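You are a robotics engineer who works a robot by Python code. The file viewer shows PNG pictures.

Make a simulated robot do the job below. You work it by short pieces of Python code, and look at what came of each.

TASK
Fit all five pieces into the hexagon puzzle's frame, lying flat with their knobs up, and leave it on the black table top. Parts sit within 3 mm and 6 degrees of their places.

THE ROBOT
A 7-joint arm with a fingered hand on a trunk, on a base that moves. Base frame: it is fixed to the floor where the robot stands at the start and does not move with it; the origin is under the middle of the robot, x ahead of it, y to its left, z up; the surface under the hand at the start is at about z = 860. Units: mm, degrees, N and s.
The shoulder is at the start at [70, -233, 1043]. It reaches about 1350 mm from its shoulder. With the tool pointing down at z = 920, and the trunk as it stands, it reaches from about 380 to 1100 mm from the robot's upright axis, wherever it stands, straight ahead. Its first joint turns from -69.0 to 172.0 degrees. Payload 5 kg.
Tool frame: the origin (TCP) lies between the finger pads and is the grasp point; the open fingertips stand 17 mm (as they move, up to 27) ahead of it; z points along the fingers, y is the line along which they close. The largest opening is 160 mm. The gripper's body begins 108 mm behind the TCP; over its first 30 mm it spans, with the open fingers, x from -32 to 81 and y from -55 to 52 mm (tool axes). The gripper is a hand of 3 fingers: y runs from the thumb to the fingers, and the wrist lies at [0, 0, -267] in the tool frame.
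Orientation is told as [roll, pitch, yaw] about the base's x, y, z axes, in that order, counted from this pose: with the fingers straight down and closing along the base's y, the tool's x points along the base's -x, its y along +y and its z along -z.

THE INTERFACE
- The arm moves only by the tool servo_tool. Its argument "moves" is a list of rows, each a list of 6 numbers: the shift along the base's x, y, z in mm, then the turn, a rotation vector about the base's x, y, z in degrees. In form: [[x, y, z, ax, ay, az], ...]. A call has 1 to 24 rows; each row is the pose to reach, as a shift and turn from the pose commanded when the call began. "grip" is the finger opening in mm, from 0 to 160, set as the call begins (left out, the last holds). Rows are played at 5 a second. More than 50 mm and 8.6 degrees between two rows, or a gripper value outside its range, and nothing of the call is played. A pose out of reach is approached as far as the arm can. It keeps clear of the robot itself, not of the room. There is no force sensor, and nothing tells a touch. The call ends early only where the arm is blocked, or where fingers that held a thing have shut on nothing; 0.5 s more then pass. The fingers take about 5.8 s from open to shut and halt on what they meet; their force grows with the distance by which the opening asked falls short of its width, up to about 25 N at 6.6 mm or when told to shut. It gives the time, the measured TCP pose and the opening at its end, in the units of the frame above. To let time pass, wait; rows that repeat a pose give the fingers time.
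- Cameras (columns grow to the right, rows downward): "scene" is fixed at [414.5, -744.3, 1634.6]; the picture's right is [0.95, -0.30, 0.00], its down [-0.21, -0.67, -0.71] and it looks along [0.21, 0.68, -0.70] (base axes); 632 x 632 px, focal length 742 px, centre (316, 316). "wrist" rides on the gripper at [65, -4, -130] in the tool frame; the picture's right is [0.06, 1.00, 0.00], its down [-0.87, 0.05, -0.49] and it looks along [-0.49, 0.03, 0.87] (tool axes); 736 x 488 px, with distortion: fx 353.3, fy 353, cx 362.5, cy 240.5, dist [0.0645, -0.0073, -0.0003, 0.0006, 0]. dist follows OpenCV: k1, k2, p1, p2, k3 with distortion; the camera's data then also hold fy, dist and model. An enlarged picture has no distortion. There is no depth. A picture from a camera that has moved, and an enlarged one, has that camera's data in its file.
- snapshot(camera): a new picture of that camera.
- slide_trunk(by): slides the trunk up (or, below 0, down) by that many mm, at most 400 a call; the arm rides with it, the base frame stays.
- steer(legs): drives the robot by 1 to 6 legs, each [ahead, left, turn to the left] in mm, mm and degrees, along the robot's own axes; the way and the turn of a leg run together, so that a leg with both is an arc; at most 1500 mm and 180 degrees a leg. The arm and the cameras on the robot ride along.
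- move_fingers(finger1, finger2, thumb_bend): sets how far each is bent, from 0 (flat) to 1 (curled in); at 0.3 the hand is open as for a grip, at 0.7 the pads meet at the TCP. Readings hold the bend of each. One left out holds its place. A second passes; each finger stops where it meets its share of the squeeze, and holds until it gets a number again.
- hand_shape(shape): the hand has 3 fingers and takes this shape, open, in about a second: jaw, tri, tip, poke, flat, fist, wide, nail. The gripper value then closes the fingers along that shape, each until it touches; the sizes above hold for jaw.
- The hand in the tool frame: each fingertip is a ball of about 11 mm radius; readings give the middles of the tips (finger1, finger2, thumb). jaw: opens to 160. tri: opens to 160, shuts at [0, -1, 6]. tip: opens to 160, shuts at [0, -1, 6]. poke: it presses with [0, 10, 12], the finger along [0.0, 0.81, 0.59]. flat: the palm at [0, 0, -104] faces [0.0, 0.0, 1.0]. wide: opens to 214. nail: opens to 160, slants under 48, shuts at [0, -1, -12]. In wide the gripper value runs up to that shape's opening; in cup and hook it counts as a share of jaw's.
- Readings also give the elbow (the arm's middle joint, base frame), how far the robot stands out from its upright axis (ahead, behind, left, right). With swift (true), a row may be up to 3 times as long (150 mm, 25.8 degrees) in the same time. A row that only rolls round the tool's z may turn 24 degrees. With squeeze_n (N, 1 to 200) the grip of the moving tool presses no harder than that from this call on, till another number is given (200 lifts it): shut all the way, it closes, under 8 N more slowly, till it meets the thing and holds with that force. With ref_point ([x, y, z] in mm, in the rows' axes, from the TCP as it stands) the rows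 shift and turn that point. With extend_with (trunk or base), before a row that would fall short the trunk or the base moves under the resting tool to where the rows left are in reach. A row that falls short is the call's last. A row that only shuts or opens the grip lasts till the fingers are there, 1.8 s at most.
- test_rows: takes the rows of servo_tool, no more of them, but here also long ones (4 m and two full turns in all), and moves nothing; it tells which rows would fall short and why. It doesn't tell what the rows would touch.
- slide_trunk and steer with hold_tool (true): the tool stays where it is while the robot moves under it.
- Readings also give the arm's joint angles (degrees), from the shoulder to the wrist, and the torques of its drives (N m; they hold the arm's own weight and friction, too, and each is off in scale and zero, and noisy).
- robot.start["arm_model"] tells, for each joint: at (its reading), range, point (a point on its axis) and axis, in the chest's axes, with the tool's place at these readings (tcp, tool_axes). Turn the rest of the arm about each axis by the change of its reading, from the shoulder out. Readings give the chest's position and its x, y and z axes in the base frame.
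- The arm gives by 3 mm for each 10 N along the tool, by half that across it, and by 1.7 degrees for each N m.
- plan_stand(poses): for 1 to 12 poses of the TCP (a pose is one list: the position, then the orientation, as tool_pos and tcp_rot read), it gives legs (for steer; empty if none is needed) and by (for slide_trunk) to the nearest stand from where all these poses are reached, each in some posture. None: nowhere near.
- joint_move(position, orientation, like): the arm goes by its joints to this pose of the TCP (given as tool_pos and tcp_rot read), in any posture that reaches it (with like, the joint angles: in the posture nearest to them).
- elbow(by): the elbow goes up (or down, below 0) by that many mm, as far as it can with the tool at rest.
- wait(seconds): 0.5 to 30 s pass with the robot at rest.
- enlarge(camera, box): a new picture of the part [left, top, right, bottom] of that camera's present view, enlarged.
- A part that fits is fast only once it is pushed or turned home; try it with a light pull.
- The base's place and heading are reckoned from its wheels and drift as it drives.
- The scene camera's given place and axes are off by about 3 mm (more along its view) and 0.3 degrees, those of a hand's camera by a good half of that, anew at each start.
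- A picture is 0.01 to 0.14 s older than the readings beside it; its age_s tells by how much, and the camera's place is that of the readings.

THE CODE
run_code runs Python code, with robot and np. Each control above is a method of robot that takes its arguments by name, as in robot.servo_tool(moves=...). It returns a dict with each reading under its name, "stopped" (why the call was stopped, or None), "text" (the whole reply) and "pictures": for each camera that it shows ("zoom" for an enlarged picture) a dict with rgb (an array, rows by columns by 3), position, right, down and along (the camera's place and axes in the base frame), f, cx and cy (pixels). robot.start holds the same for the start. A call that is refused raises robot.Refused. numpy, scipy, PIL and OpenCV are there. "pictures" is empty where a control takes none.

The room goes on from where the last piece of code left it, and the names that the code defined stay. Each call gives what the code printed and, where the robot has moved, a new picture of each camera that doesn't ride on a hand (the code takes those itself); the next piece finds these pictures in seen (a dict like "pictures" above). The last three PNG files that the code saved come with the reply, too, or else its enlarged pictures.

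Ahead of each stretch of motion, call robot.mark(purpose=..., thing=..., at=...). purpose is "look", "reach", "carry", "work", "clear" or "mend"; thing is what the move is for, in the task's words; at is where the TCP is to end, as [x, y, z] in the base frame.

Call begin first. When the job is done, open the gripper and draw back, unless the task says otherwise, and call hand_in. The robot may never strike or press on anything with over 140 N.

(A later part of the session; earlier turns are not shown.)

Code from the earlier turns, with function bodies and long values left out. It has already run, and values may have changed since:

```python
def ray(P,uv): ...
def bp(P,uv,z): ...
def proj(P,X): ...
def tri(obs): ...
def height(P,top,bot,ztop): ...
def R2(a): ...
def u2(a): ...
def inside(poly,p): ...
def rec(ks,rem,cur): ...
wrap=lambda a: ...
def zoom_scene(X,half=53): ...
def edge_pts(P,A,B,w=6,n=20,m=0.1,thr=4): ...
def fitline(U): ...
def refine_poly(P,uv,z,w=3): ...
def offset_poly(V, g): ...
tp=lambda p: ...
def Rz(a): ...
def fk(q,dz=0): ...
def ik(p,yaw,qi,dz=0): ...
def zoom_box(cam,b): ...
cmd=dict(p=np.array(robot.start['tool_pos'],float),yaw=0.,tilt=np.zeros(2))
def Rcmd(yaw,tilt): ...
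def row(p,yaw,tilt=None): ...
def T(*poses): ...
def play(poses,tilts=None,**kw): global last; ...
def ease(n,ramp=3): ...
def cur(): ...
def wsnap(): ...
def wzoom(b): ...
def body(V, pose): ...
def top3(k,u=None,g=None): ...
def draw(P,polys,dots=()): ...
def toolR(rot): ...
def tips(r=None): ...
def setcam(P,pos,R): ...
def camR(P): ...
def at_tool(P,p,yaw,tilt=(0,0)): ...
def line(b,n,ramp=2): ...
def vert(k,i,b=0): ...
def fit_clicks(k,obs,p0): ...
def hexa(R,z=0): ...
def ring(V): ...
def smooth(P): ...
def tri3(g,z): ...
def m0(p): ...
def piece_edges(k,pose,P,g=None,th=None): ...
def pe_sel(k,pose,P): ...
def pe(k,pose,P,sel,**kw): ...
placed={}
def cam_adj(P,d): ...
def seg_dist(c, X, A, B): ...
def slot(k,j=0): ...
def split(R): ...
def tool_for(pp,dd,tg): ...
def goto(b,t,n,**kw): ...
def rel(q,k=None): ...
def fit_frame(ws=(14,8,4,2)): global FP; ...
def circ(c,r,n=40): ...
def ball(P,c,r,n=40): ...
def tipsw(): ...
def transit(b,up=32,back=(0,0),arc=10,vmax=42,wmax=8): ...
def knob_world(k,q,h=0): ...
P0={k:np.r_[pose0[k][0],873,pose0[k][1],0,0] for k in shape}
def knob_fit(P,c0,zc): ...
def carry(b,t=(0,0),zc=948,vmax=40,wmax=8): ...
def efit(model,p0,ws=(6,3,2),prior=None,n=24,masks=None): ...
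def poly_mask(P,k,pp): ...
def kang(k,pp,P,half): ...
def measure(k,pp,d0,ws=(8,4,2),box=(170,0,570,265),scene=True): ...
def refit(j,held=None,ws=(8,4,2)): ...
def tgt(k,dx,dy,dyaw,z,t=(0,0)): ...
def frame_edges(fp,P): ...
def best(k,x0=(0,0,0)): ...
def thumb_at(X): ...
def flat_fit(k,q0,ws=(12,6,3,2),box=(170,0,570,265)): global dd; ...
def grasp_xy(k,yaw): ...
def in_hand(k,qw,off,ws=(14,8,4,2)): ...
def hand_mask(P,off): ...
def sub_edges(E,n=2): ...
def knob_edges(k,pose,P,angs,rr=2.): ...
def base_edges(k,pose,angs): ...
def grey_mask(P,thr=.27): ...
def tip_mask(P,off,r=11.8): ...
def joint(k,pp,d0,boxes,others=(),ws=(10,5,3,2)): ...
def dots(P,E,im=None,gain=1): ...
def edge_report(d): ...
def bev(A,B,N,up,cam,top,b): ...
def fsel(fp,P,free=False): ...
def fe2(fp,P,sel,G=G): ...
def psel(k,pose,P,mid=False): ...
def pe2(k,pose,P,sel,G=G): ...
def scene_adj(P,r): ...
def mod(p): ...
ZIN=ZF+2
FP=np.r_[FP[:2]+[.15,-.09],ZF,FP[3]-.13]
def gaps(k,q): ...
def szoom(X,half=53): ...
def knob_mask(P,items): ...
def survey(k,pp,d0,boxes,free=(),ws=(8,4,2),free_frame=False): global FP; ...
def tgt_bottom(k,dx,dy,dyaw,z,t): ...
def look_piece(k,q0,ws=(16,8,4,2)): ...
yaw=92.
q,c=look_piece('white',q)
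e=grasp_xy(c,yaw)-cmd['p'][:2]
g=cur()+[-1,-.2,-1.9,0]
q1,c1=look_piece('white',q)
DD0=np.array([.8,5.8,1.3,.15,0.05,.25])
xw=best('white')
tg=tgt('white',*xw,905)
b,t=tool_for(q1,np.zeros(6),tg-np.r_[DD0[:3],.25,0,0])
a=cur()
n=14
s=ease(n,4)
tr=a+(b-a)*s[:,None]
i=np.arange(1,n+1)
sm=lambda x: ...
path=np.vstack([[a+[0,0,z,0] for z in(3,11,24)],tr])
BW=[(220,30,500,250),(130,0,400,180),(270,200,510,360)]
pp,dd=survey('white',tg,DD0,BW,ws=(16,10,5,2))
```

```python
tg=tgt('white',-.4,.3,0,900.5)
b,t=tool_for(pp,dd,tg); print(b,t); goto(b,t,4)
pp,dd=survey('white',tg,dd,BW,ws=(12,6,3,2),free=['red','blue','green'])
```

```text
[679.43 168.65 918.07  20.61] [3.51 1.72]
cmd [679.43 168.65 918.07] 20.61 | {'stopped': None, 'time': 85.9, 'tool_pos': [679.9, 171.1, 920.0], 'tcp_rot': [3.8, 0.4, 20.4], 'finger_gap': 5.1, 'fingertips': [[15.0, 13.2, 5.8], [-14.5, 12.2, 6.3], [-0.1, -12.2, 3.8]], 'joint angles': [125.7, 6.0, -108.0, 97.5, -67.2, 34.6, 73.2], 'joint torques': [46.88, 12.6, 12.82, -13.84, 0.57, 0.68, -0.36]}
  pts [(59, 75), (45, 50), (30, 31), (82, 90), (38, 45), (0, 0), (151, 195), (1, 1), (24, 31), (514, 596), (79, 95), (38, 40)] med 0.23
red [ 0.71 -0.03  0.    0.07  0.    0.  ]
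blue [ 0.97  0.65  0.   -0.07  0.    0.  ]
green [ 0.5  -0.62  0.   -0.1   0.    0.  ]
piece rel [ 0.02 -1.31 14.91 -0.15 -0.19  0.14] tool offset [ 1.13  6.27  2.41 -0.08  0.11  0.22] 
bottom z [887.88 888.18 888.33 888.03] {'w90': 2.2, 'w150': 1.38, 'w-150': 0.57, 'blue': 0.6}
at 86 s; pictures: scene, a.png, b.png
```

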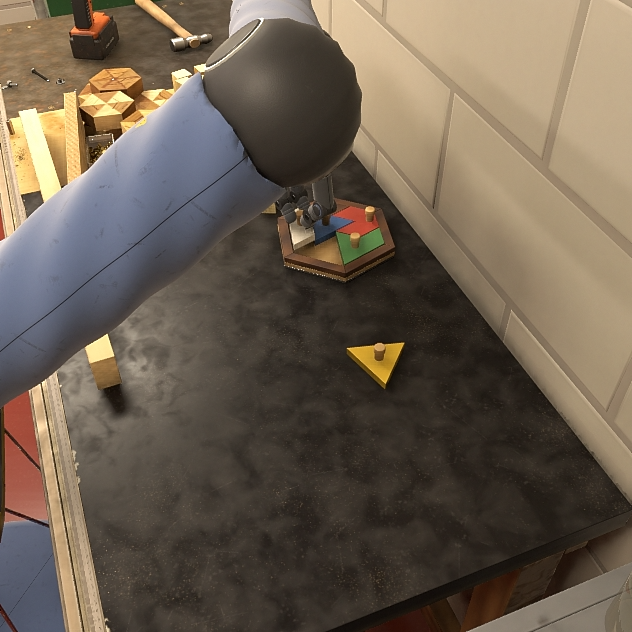

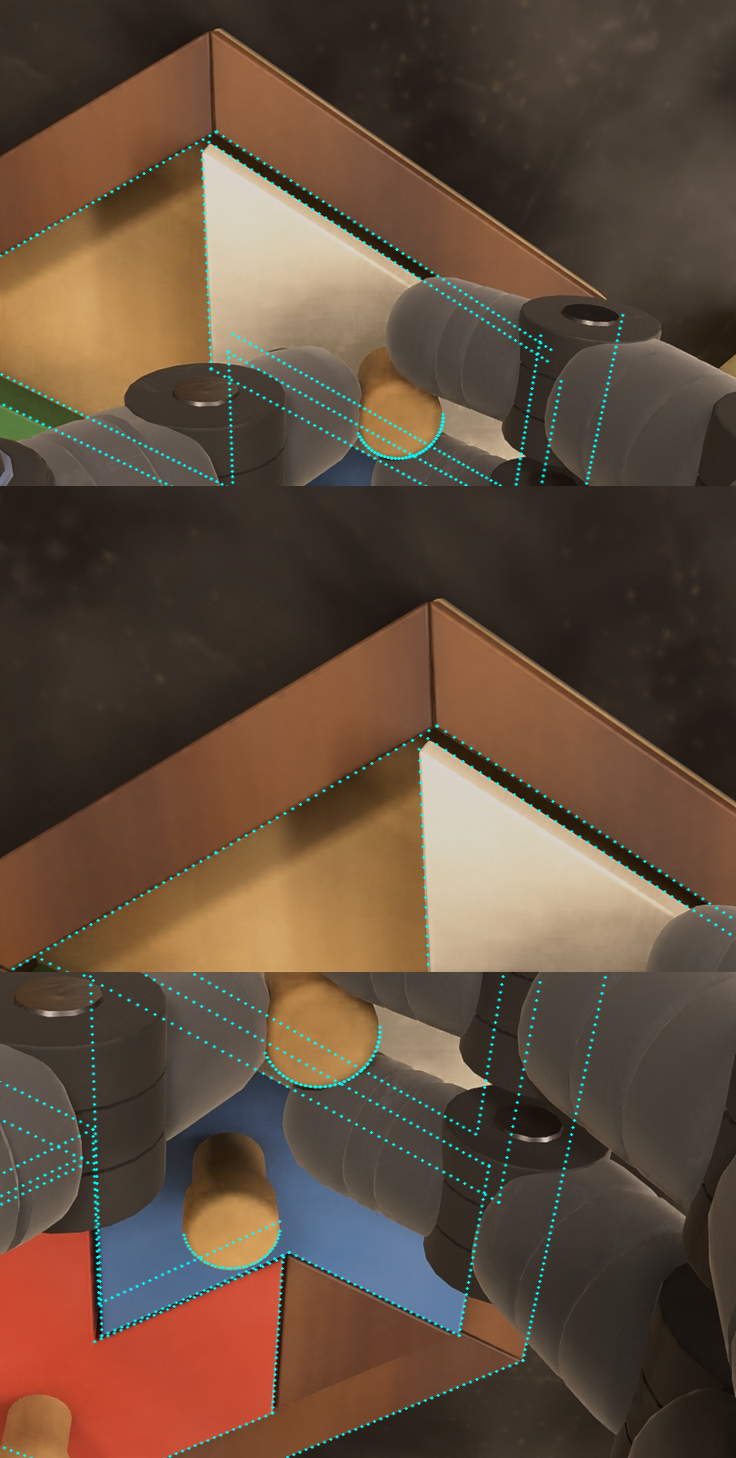

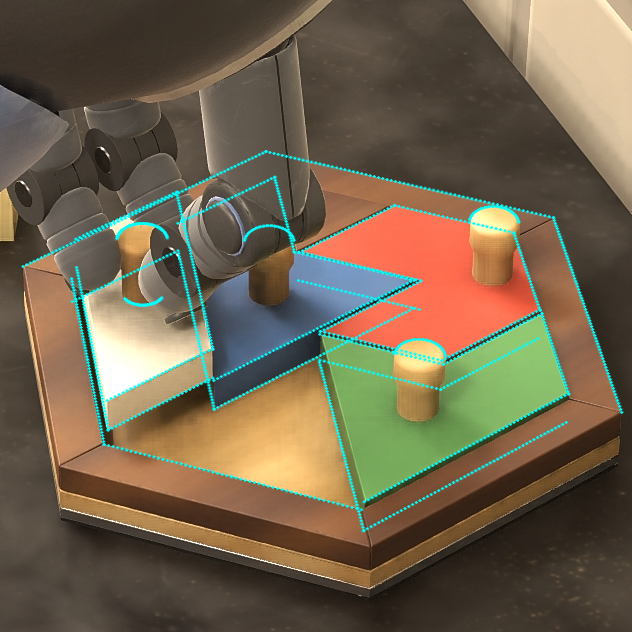

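```python
tg=tgt('white',0,.3,0,898.0,pp[4:])
b,t=tool_for(pp,dd,tg); goto(b,t,2)
pp,dd=survey('white',tg,dd,BW,ws=(10,5,2))
```

```text
cmd [678.84 170.15 915.96] 20.76 | {'stopped': None, 'time': 86.8, 'tool_pos': [678.3, 171.8, 917.9], 'tcp_rot': [3.9, 0.5, 20.9], 'finger_gap': 5.1, 'fingertips': [[15.0, 13.2, 5.8], [-14.5, 12.2, 6.3], [-0.1, -12.2, 3.8]], 'joint angles': [125.5, 5.9, -108.1, 97.5, -67.1, 34.5, 72.8], 'joint torques': [46.15, 11.67, 11.35, -14.75, 0.58, 0.69, -0.49]}
  pts [(51, 75), (45, 50), (29, 32), (71, 97), (39, 45), (0, 0), (147, 186), (1, 1), (24, 32), (503, 587), (74, 95), (40, 41)] med 0.23
piece rel [-0.07 -0.21 12.57  0.34 -0.19  0.24] tool offset [ 1.32  5.77  2.18 -0.04  0.21  0.55] 
bottom z [885.5  885.82 886.04 885.71] {'w90': 0.85, 'w150': 0.68, 'w-150': 1.12, 'blue': 1.11}
at 87 s; pictures: scene, a.png, b.png
```

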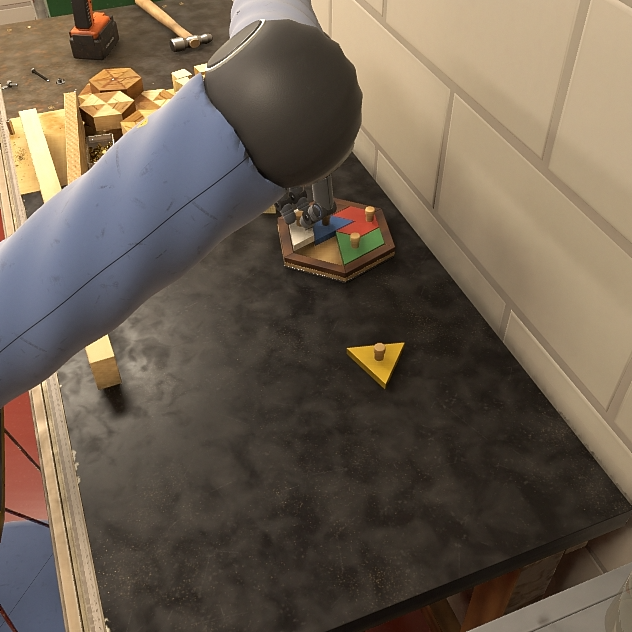

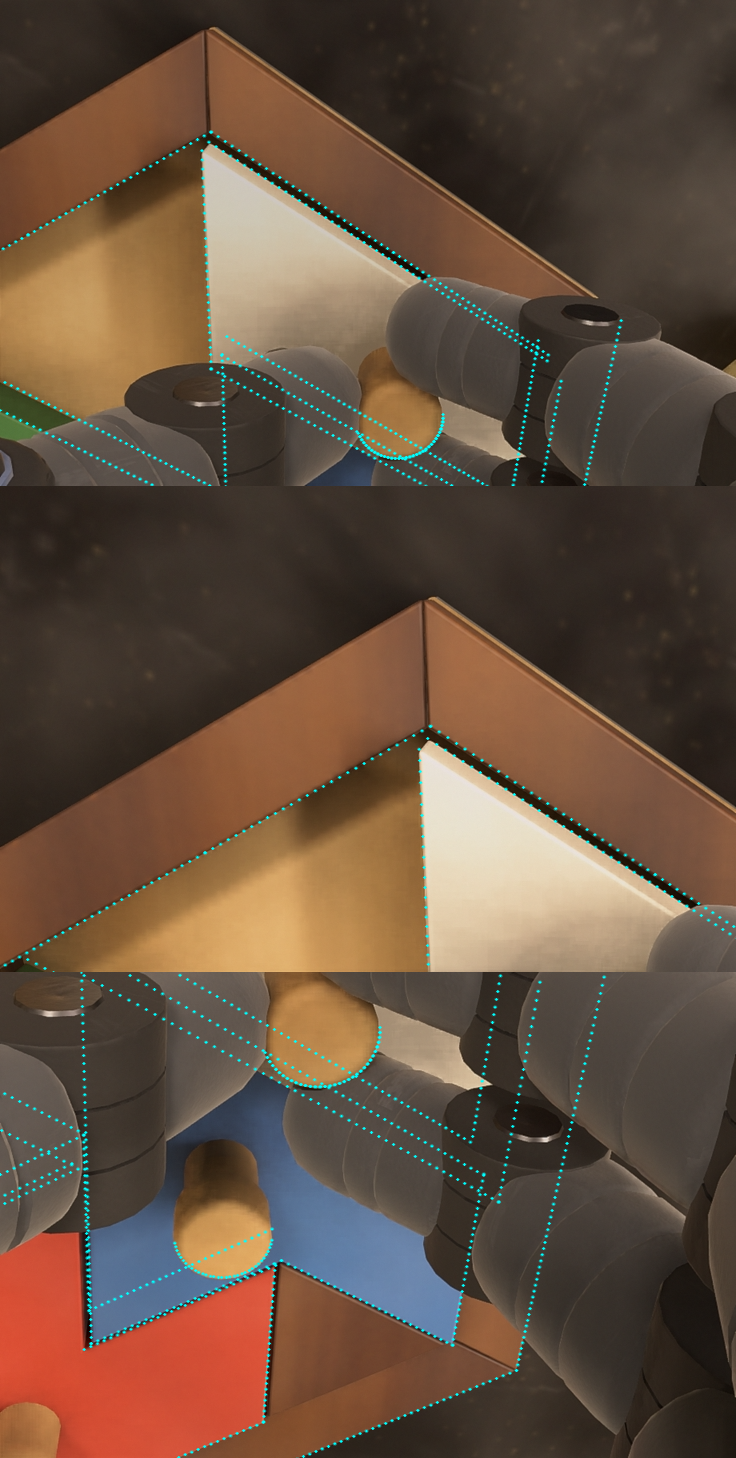

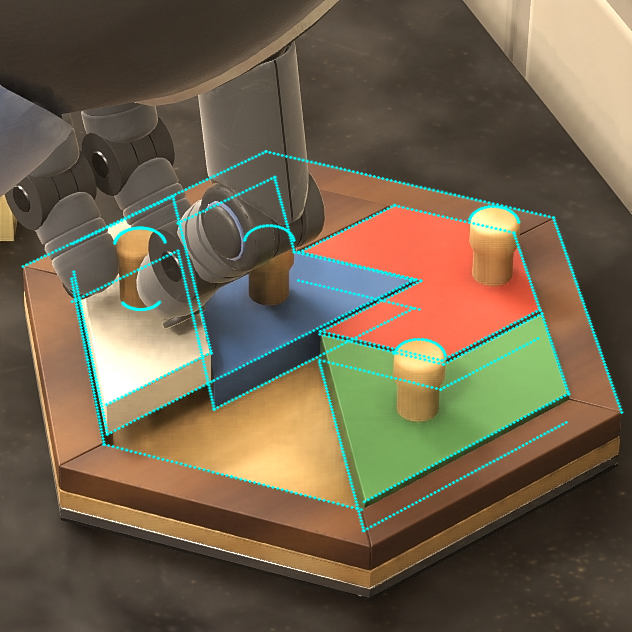

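```python
play(line(cur()+[0.1,0,-5,-.15],3))
pp,dd=survey('white',pp-[0,0,5,0,0,0],dd,BW,ws=(10,5,2))
```

```text
cmd [678.94 170.15 910.96] 20.61 | {'stopped': None, 'time': 87.7, 'tool_pos': [681.3, 171.5, 914.3], 'tcp_rot': [3.8, 0.6, 20.4], 'finger_gap': 5.2, 'fingertips': [[14.9, 11.6, 5.6], [-14.5, 12.2, 6.3], [0.4, -13.2, 4.0]], 'joint angles': [125.1, 5.9, -108.0, 97.6, -67.0, 34.1, 73.4], 'joint torques': [43.66, 11.03, 12.63, -13.5, 1.01, 1.13, -0.33]}
  pts [(21, 37), (45, 48), (31, 33), (45, 84), (38, 44), (0, 0), (135, 164), (0, 1), (31, 32), (500, 552), (92, 92), (38, 38)] med 0.24
piece rel [0.25 0.71 8.6  0.11 0.86 3.66] tool offset [ 1.69  6.75  2.43 -0.11 -0.17 -0.24] 
bottom z [880.92 880.51 882.74 883.15] {'w90': -0.38, 'w150': -0.07, 'w-150': 1.54, 'blue': 2.2}
at 88 s; pictures: scene, a.png, b.png
```

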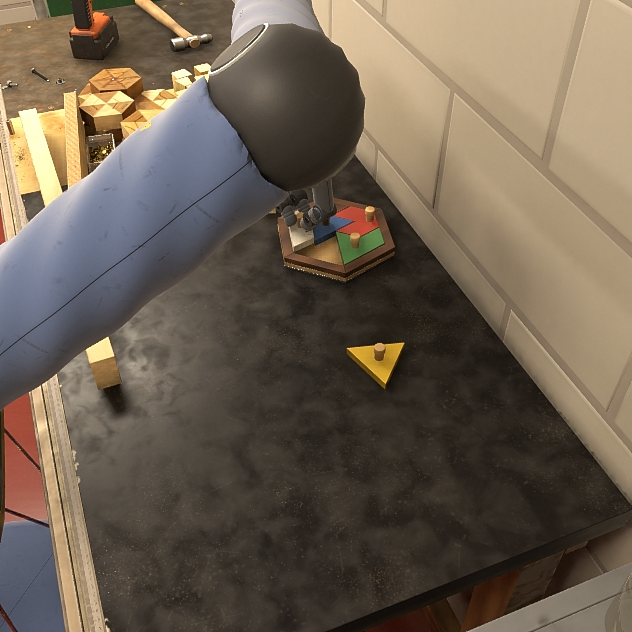

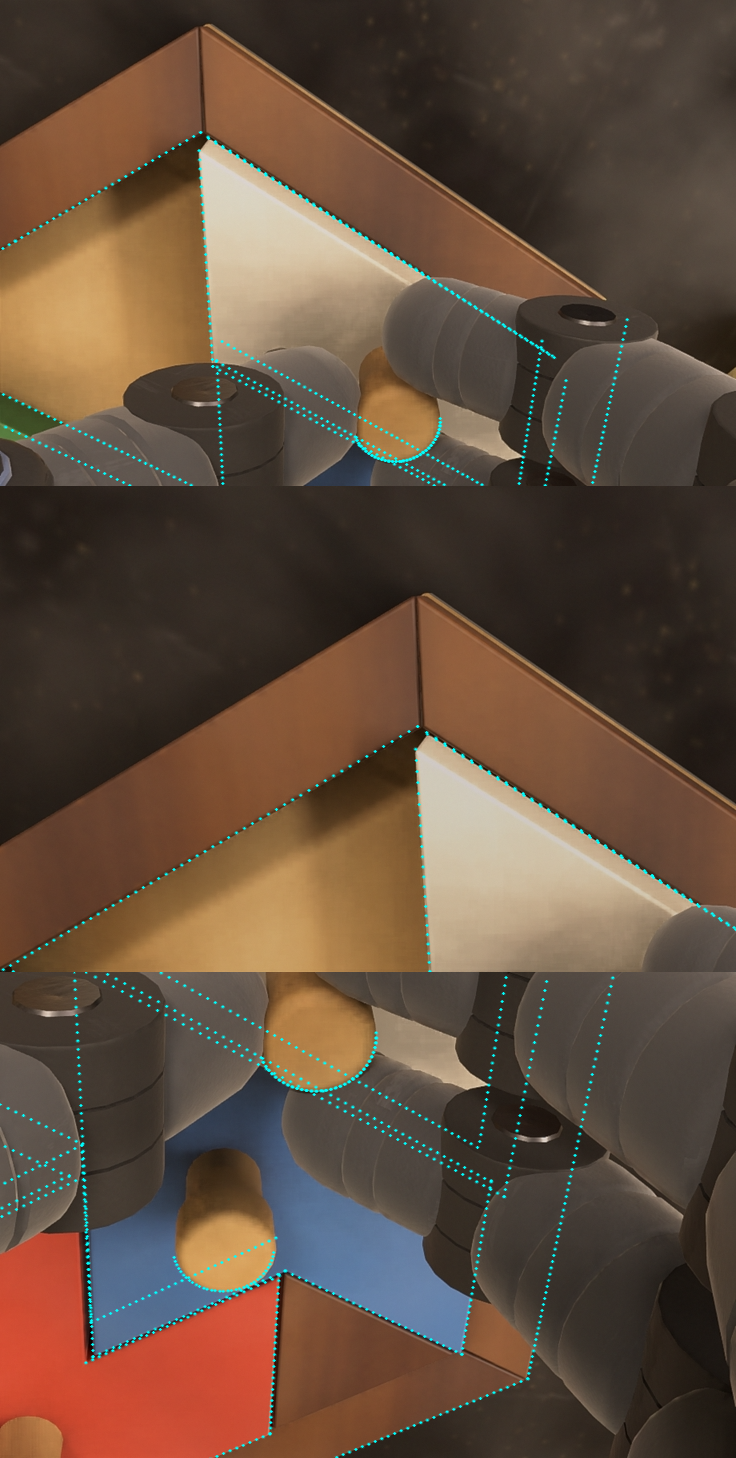

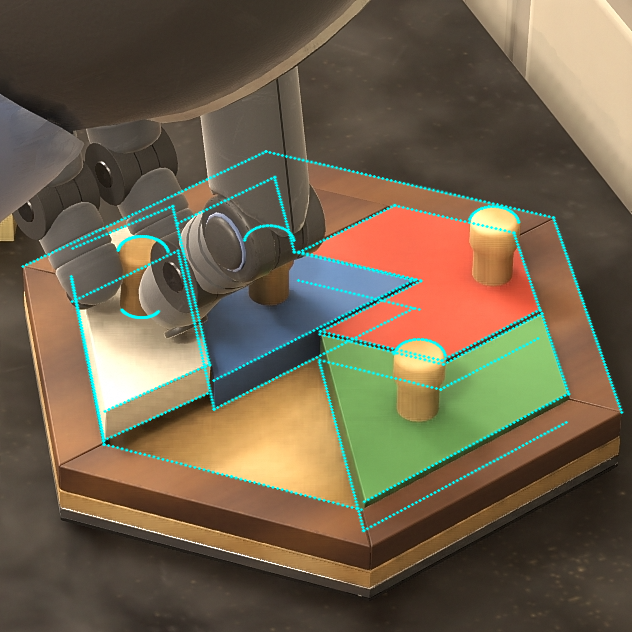

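```python
robot.mark(purpose='mend',thing='white piece',at=[680,169,904])
play(line(cur()+np.r_[R2(FP[3])@[1.0,-1.9],1.2,0],2))
pp,dd=survey('white',pp+np.r_[R2(FP[3])@[.7,-1],0,0,0,0],dd,BW,ws=(10,5,2))
```

```text
cmd [680.56 168.74 912.16] 20.61 | {'stopped': None, 'time': 88.6, 'tool_pos': [680.2, 169.2, 914.0], 'tcp_rot': [3.8, 0.3, 20.5], 'finger_gap': 5.1, 'fingertips': [[14.9, 11.6, 5.6], [-14.5, 12.2, 6.3], [0.4, -13.2, 4.0]], 'joint angles': [125.1, 6.1, -108.1, 97.6, -67.1, 34.1, 73.2], 'joint torques': [46.02, 13.23, 12.56, -14.47, 0.75, 0.54, -0.5]}
  pts [(20, 36), (41, 50), (28, 32), (37, 62), (37, 46), (0, 0), (144, 167), (0, 0), (29, 32), (501, 564), (95, 95), (40, 41)] med 0.21
piece rel [ 0.61 -1.27  8.47 -0.55  0.39  2.67] tool offset [ 1.    6.32  1.51 -0.02 -0.06 -0.03] 
bottom z [880.79 880.88 882.58 882.49] {'w90': 1.87, 'w150': 0.99, 'w-150': 0.8, 'blue': 0.31}
at 89 s; pictures: scene, a.png, b.png
```

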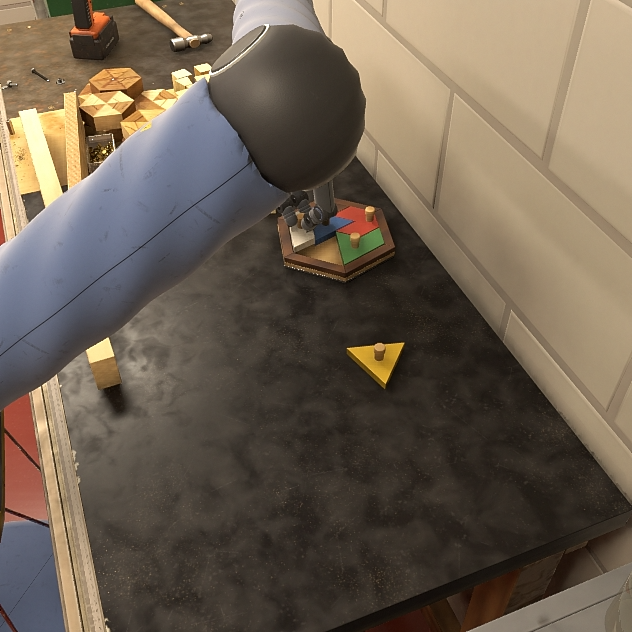

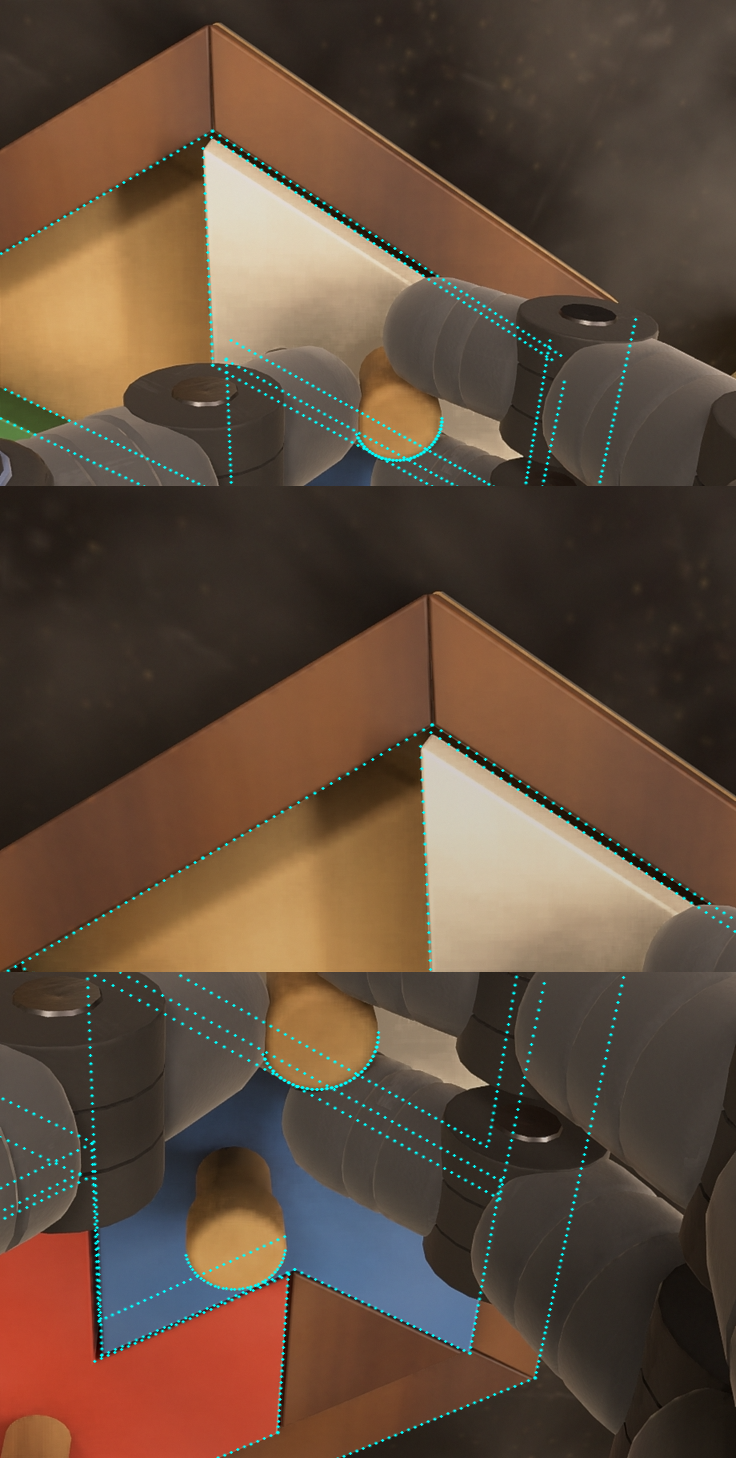

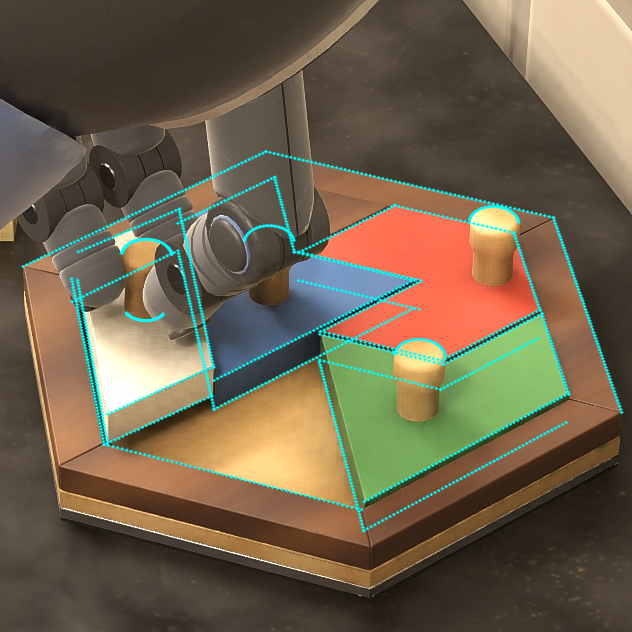

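```python
robot.mark(purpose='carry',thing='white piece',at=[678,171,903])
tg=tgt('white',0.1,.55,0,ZIN-.8)
b,t=tool_for(pp,dd,tg); a=cur(); print(b-a,t)
fz=[.12,.35,.58,.78,.93,1]; fl=[0,0,.25,.6,.9,1]
play([a+(b-a)*[l,l,z,l] for z,l in zip(fz,fl)],tilts=[cmd['tilt']+(t-cmd['tilt'])*l for l in fl])
pp,dd=survey('white',tgt('white',0.1,.5,0,ZIN),dd,BW,ws=(10,5,2))
```

```text
[-2.04  1.68 -9.11  0.62] [ 3.13 -0.9 ]
cmd [678.52 170.42 903.05] 21.23 | {'stopped': None, 'time': 89.9, 'tool_pos': [678.9, 171.7, 906.4], 'tcp_rot': [2.8, -1.9, 21.2], 'finger_gap': 5.1, 'fingertips': [[14.9, 11.6, 5.6], [-14.5, 12.2, 6.3], [0.4, -13.2, 4.0]], 'joint angles': [125.1, 5.9, -108.0, 99.4, -66.5, 30.9, 74.1], 'joint torques': [45.5, 12.95, 12.11, -14.72, 0.57, 0.58, -0.48]}
  pts [(27, 33), (25, 30), (27, 32), (50, 57), (21, 27), (0, 0), (119, 168), (0, 0), (25, 32), (497, 553), (56, 58), (22, 38)] med 0.21
piece rel [-0.27  0.89  0.96  0.59  1.03  0.75] tool offset [ 1.21  6.46  2.46  0.29 -0.01  0.42] 
bottom z [874.71 873.38 873.61 874.94] {'w90': -0.7, 'w150': -0.32, 'w-150': 1.67, 'blue': 1.85}
at 90 s; pictures: scene, a.png, b.png
```

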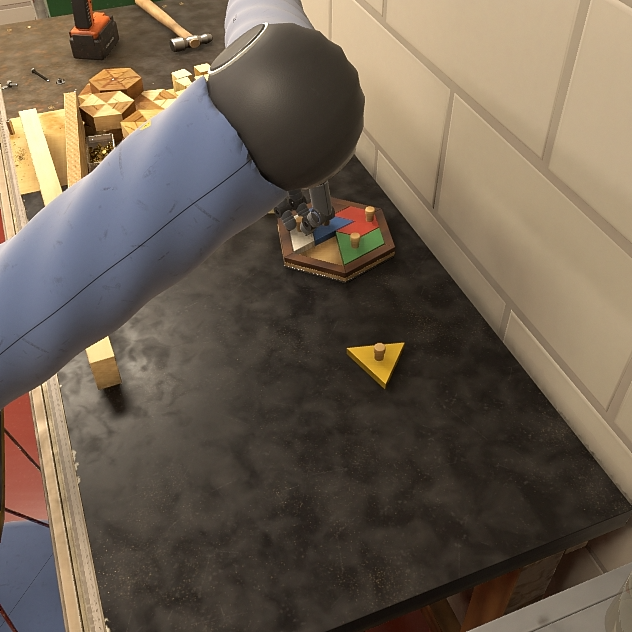

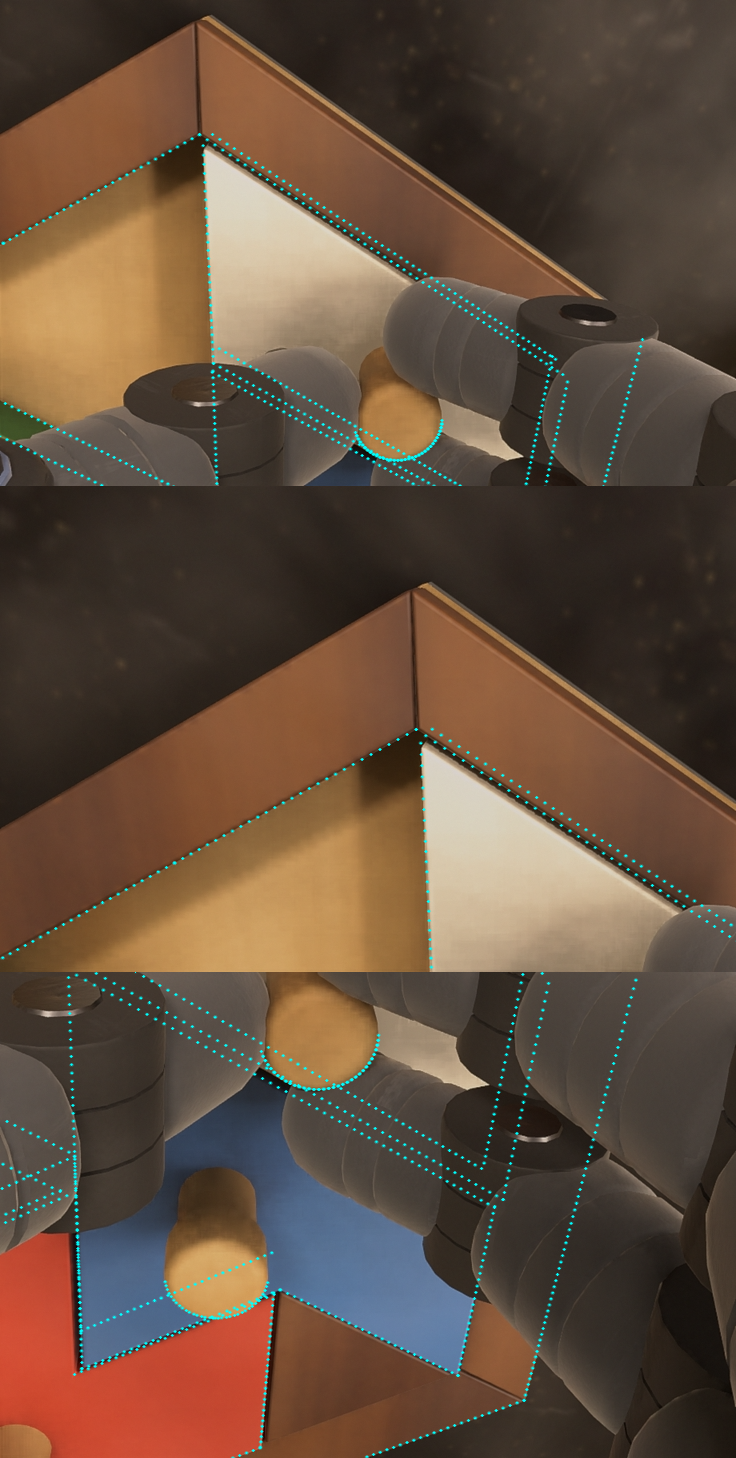

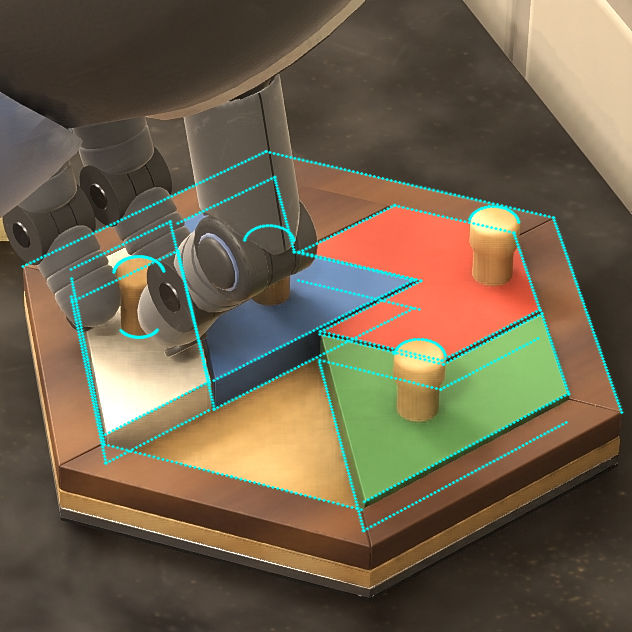

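```python
robot.mark(purpose='clear',thing='white piece',at=[float(cmd['p'][0]),float(cmd['p'][1]),934])
play([cur()],grip=27)
pp,dd=survey('white',tgt('white',0,.6,0,ZIN),dd,BW,ws=(10,5,2),free=['red','blue','green'],free_frame=True)
placed['white']=np.r_[pp[:2],ZIN,pp[3],0,0]; xy=best('yellow')
```

```text
cmd [678.52 170.42 903.05] 21.23 | {'stopped': None, 'time': 90.9, 'tool_pos': [678.9, 171.7, 906.3], 'tcp_rot': [2.9, -1.9, 21.3], 'finger_gap': 26.0, 'fingertips': [[15.3, 24.0, 6.7], [-14.8, 24.4, 7.2], [0.3, -24.6, 5.1]], 'joint angles': [125.1, 5.9, -108.0, 99.4, -66.5, 30.9, 74.1], 'joint torques': [45.4, 12.87, 12.27, -13.62, 0.6, 0.53, -0.61]}
  pts [(38, 42), (30, 40), (28, 31), (51, 56), (15, 27), (0, 0), (171, 203), (10, 11), (25, 31), (490, 536), (50, 63), (57, 57)] med 0.17
frame [729.69 161.17 883.2   20.9 ]
red [0.69 0.11 0.   0.14 0.   0.  ]
blue [0.96 0.47 0.   0.09 0.   0.  ]
green [ 0.65 -0.63  0.    0.09  0.    0.  ]
piece rel [-0.03  0.39  0.12  0.2   0.14  0.25] tool offset [ 1.14  6.61  2.47  0.15 -0.    0.31] 
bottom z [873.33 873.18 873.31 873.46] {'w90': 0.28, 'w150': 0.47, 'w-150': 1.48, 'blue': 1.69}
best yellow [ 0.52 -0.05  0.08] {'w150': 1.76, 'w-150': 1.23, 'w-90': 1.23, 'red': 1.65, 'blue': 1.29, 'green': 1.24, 'white': 1.2}
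at 91 s; pictures: scene, a.png, b.png
```

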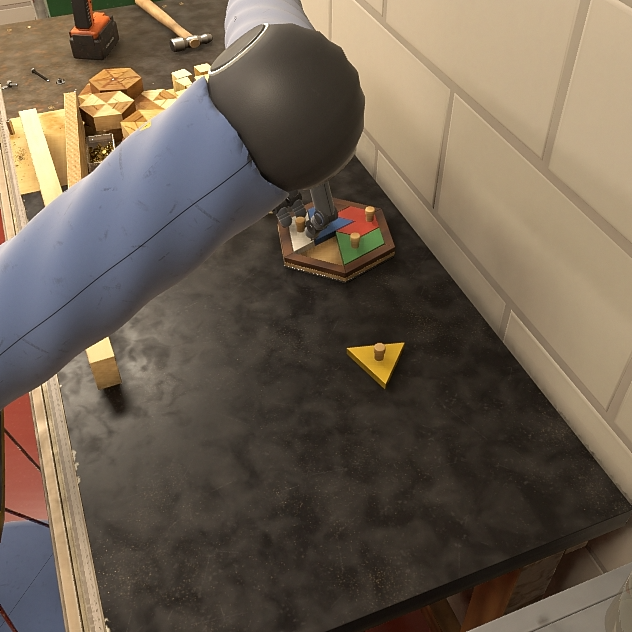

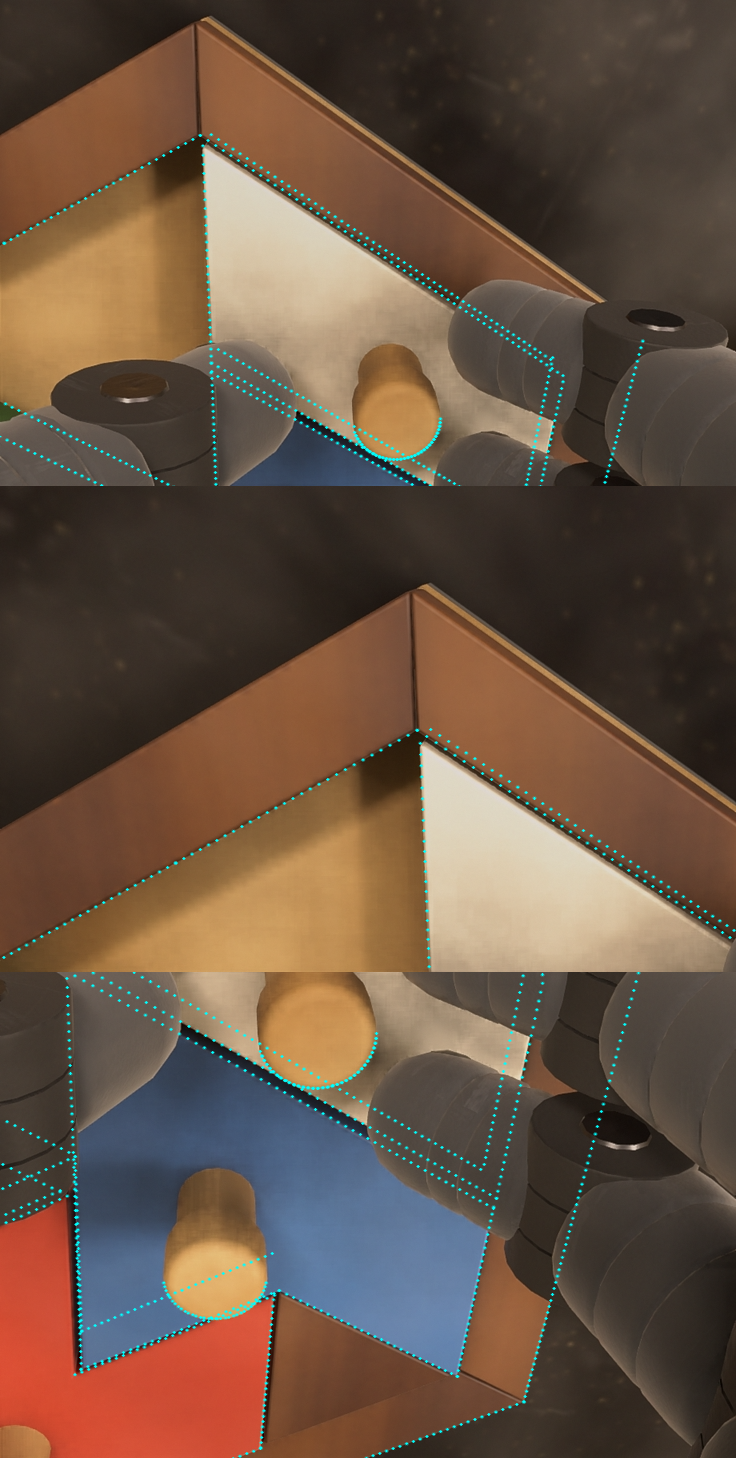

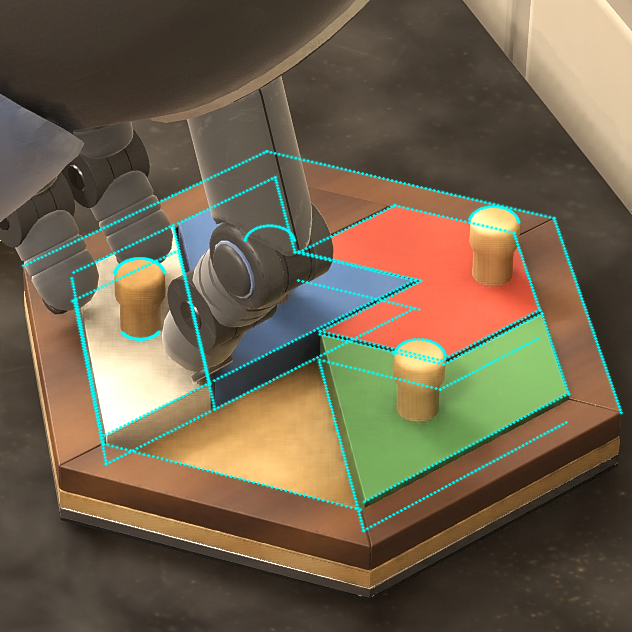

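```python
yaw=-10.; kw=knob_world('yellow',P0['yellow'])
b=np.r_[grasp_xy(kw[:2]-[1,4],yaw),930,yaw]
path=transit(b,up=34); print(len(path))
T(*path[3::3],b,b-[0,0,37,0])
robot.mark(purpose='reach',thing='yellow piece',at=[float(b[0]),float(b[1]),893])
play(path,tilts=[cmd['tilt']*(1-x) for x in ease(len(path),4)])
q,c=look_piece('yellow',P0['yellow']-[1,4,0,0,0,0])
```

```text
12
every row is in reach
cmd [ 702.9 -118.5  930. ] -10.0 | {'stopped': None, 'time': 93.7, 'tool_pos': [702.9, -116.9, 931.1], 'tcp_rot': [0.2, 0.2, -10.1], 'finger_gap': 25.7, 'fingertips': [[15.3, 24.0, 6.7], [-14.8, 24.4, 7.2], [0.3, -24.6, 5.1]], 'joint angles': [132.6, 28.5, -118.7, 109.7, -71.6, 32.4, 87.1], 'joint torques': [43.12, -0.17, 12.12, -13.54, 0.42, 0.65, -0.42]}
  pts [(86, 86), (27, 33)] med 0.05
piece [ 701.76 -114.03  871.96  -10.01] knob top in tool [ 1.9   4.2  36.04]
at 94 s; pictures: scene, a.png
```

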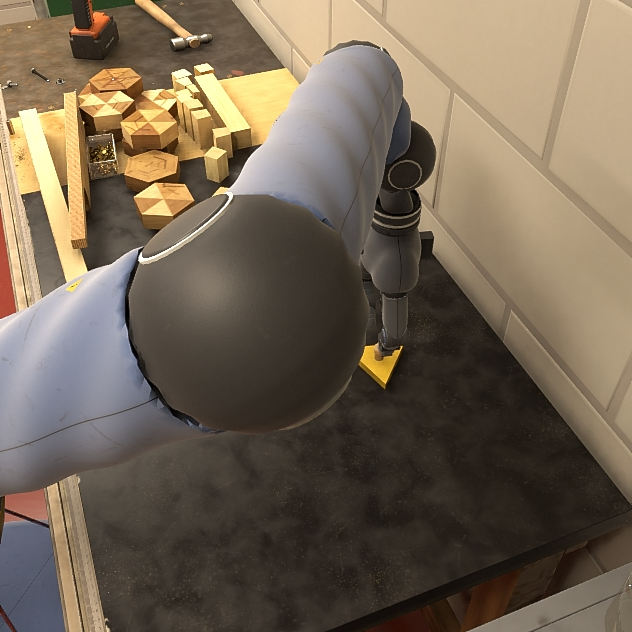

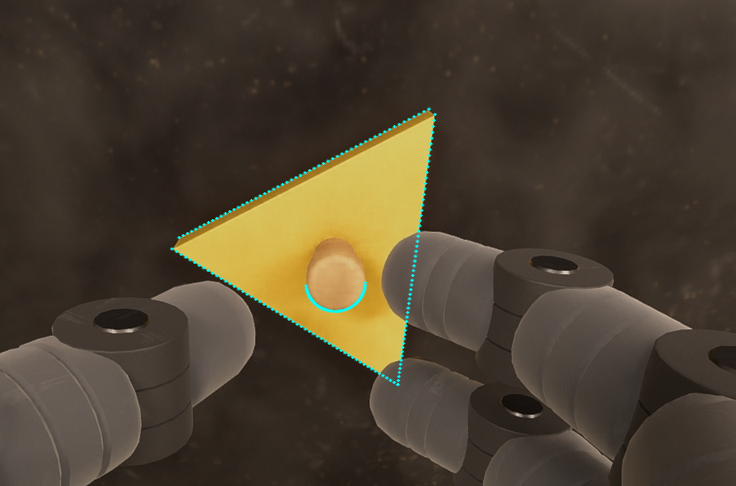

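```python
g=np.r_[grasp_xy(c,yaw),q[2]+21.2,yaw]
play(line(g,5))
q,c=look_piece('yellow',q)
e=np.r_[grasp_xy(c,yaw),q[2]+21.0,yaw]-cur(); print('err',e)
if np.linalg.norm(e)<3.5:
    if abs(e[2])<.8 and np.linalg.norm(e[:2])<1.6: play([cur()],grip=3.3,squeeze_n=5)
    else:
        g=cur()+e*.7; play([(cur()+g)/2]+[g]*6,grip=3.3,squeeze_n=5)
    q1,c1=look_piece('yellow',q)
```

```text
cmd [ 701.96 -118.03  893.16] -10.0 | {'stopped': None, 'time': 95.0, 'tool_pos': [703.3, -116.0, 894.9], 'tcp_rot': [0.0, 0.2, -10.1], 'finger_gap': 25.7, 'fingertips': [[15.3, 24.0, 6.7], [-14.8, 24.4, 7.2], [0.3, -24.6, 5.1]], 'joint angles': [129.8, 28.7, -118.8, 110.8, -70.4, 29.2, 88.3], 'joint torques': [45.01, 0.4, 13.1, -13.02, 0.43, 0.57, -0.62]}
  pts [(66, 66), (18, 35)] med 0.14
piece [ 700.58 -114.48  871.14  -10.15] knob top in tool [1.98 3.25 0.02]
err [-1.18 -0.45 -1.02  0.  ]
cmd [ 701.14 -118.35  892.45] -10.0 | {'stopped': None, 'time': 97.2, 'tool_pos': [701.6, -117.5, 894.1], 'tcp_rot': [0.1, 0.2, -10.1], 'finger_gap': 5.7, 'fingertips': [[15.5, 10.3, 6.6], [-14.7, 12.2, 6.3], [0.2, -12.5, 4.3]], 'joint angles': [129.8, 28.9, -118.8, 111.1, -70.4, 29.0, 88.4], 'joint torques': [43.02, -0.97, 11.6, -13.28, 0.39, 0.62, -0.44]}
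  pts [(51, 51), (30, 34)] med 0.06
piece [ 701.11 -114.95  871.28  -10.72] knob top in tool [ 0.62  3.34 -0.84]
at 97 s; pictures: scene, a.png
```

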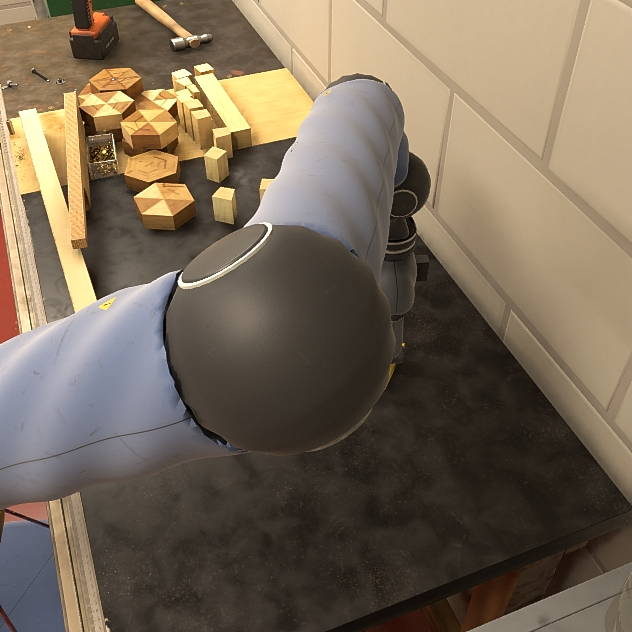

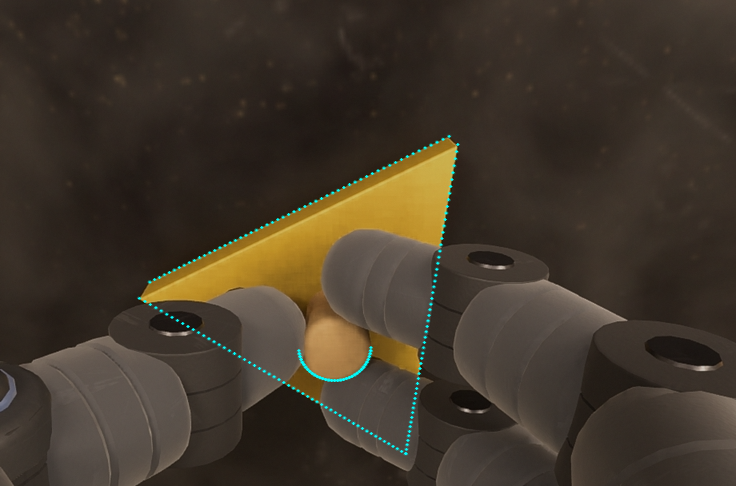

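```python
DD0=np.array([.6,6.3,2.0,.05,0.05,.3])
qe=q1.copy(); qe[4:]=R2(yaw)@[-3.4,.3]; qe[:3]+=knob_world('yellow',q1,17)-knob_world('yellow',qe,17)
tg=tgt('yellow',*xy,904)
b,t=tool_for(qe,np.zeros(6),tg-np.r_[DD0[:3],.25,0,0]); print(b,t)
a=cur(); n=9; s=ease(n,3); tr=a+(b-a)*s[:,None]; tr[:,2]=[930,942,948,950,950,950,949,946,938]
path=np.vstack([[a+[0,0,z,0] for z in(3,11,23)],tr,b+[0,0,5,0],b])
robot.mark(purpose='carry',thing='yellow piece',at=[float(b[0]),float(b[1]),904])
play(path,tilts=[t*x for x in np.r_[0,0,0,s,1,1]])
BY=[(230,30,510,250),(400,0,680,185),(270,200,530,372)]
pp,dd=survey('yellow',tg,DD0,BY,ws=(16,10,5,2))
```

```text
[700.75 114.09 922.96  21.45] [3.27 0.96]
cmd [700.75 114.09 922.96] 21.45 | {'stopped': None, 'time': 100.5, 'tool_pos': [702.2, 115.4, 925.3], 'tcp_rot': [3.5, -0.4, 21.5], 'finger_gap': 5.4, 'fingertips': [[15.5, 10.3, 6.6], [-14.7, 12.2, 6.3], [0.2, -12.5, 4.3]], 'joint angles': [128.6, 9.8, -113.0, 99.5, -63.9, 35.6, 69.6], 'joint torques': [44.83, 9.73, 12.0, -14.76, 0.72, 0.6, -0.53]}
  pts [(79, 121), (41, 41), (28, 32), (74, 75), (11, 11), (0, 0), (236, 272), (4, 4), (27, 31), (309, 348), (55, 80), (38, 39)] med 0.21
piece rel [ 1.89  0.27 19.14 -0.46  1.54  0.15] tool offset [ 1.89  6.4   2.16  0.12 -0.13  0.22] 
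bottom z [892.68 893.26 891.09] {'w150': 2.7, 'w-150': 2.54, 'w-90': 1.88, 'red': 0.11, 'blue': 0.66, 'green': -0.08, 'white': 0.18}
at 100 s; pictures: scene, a.png, b.png
```

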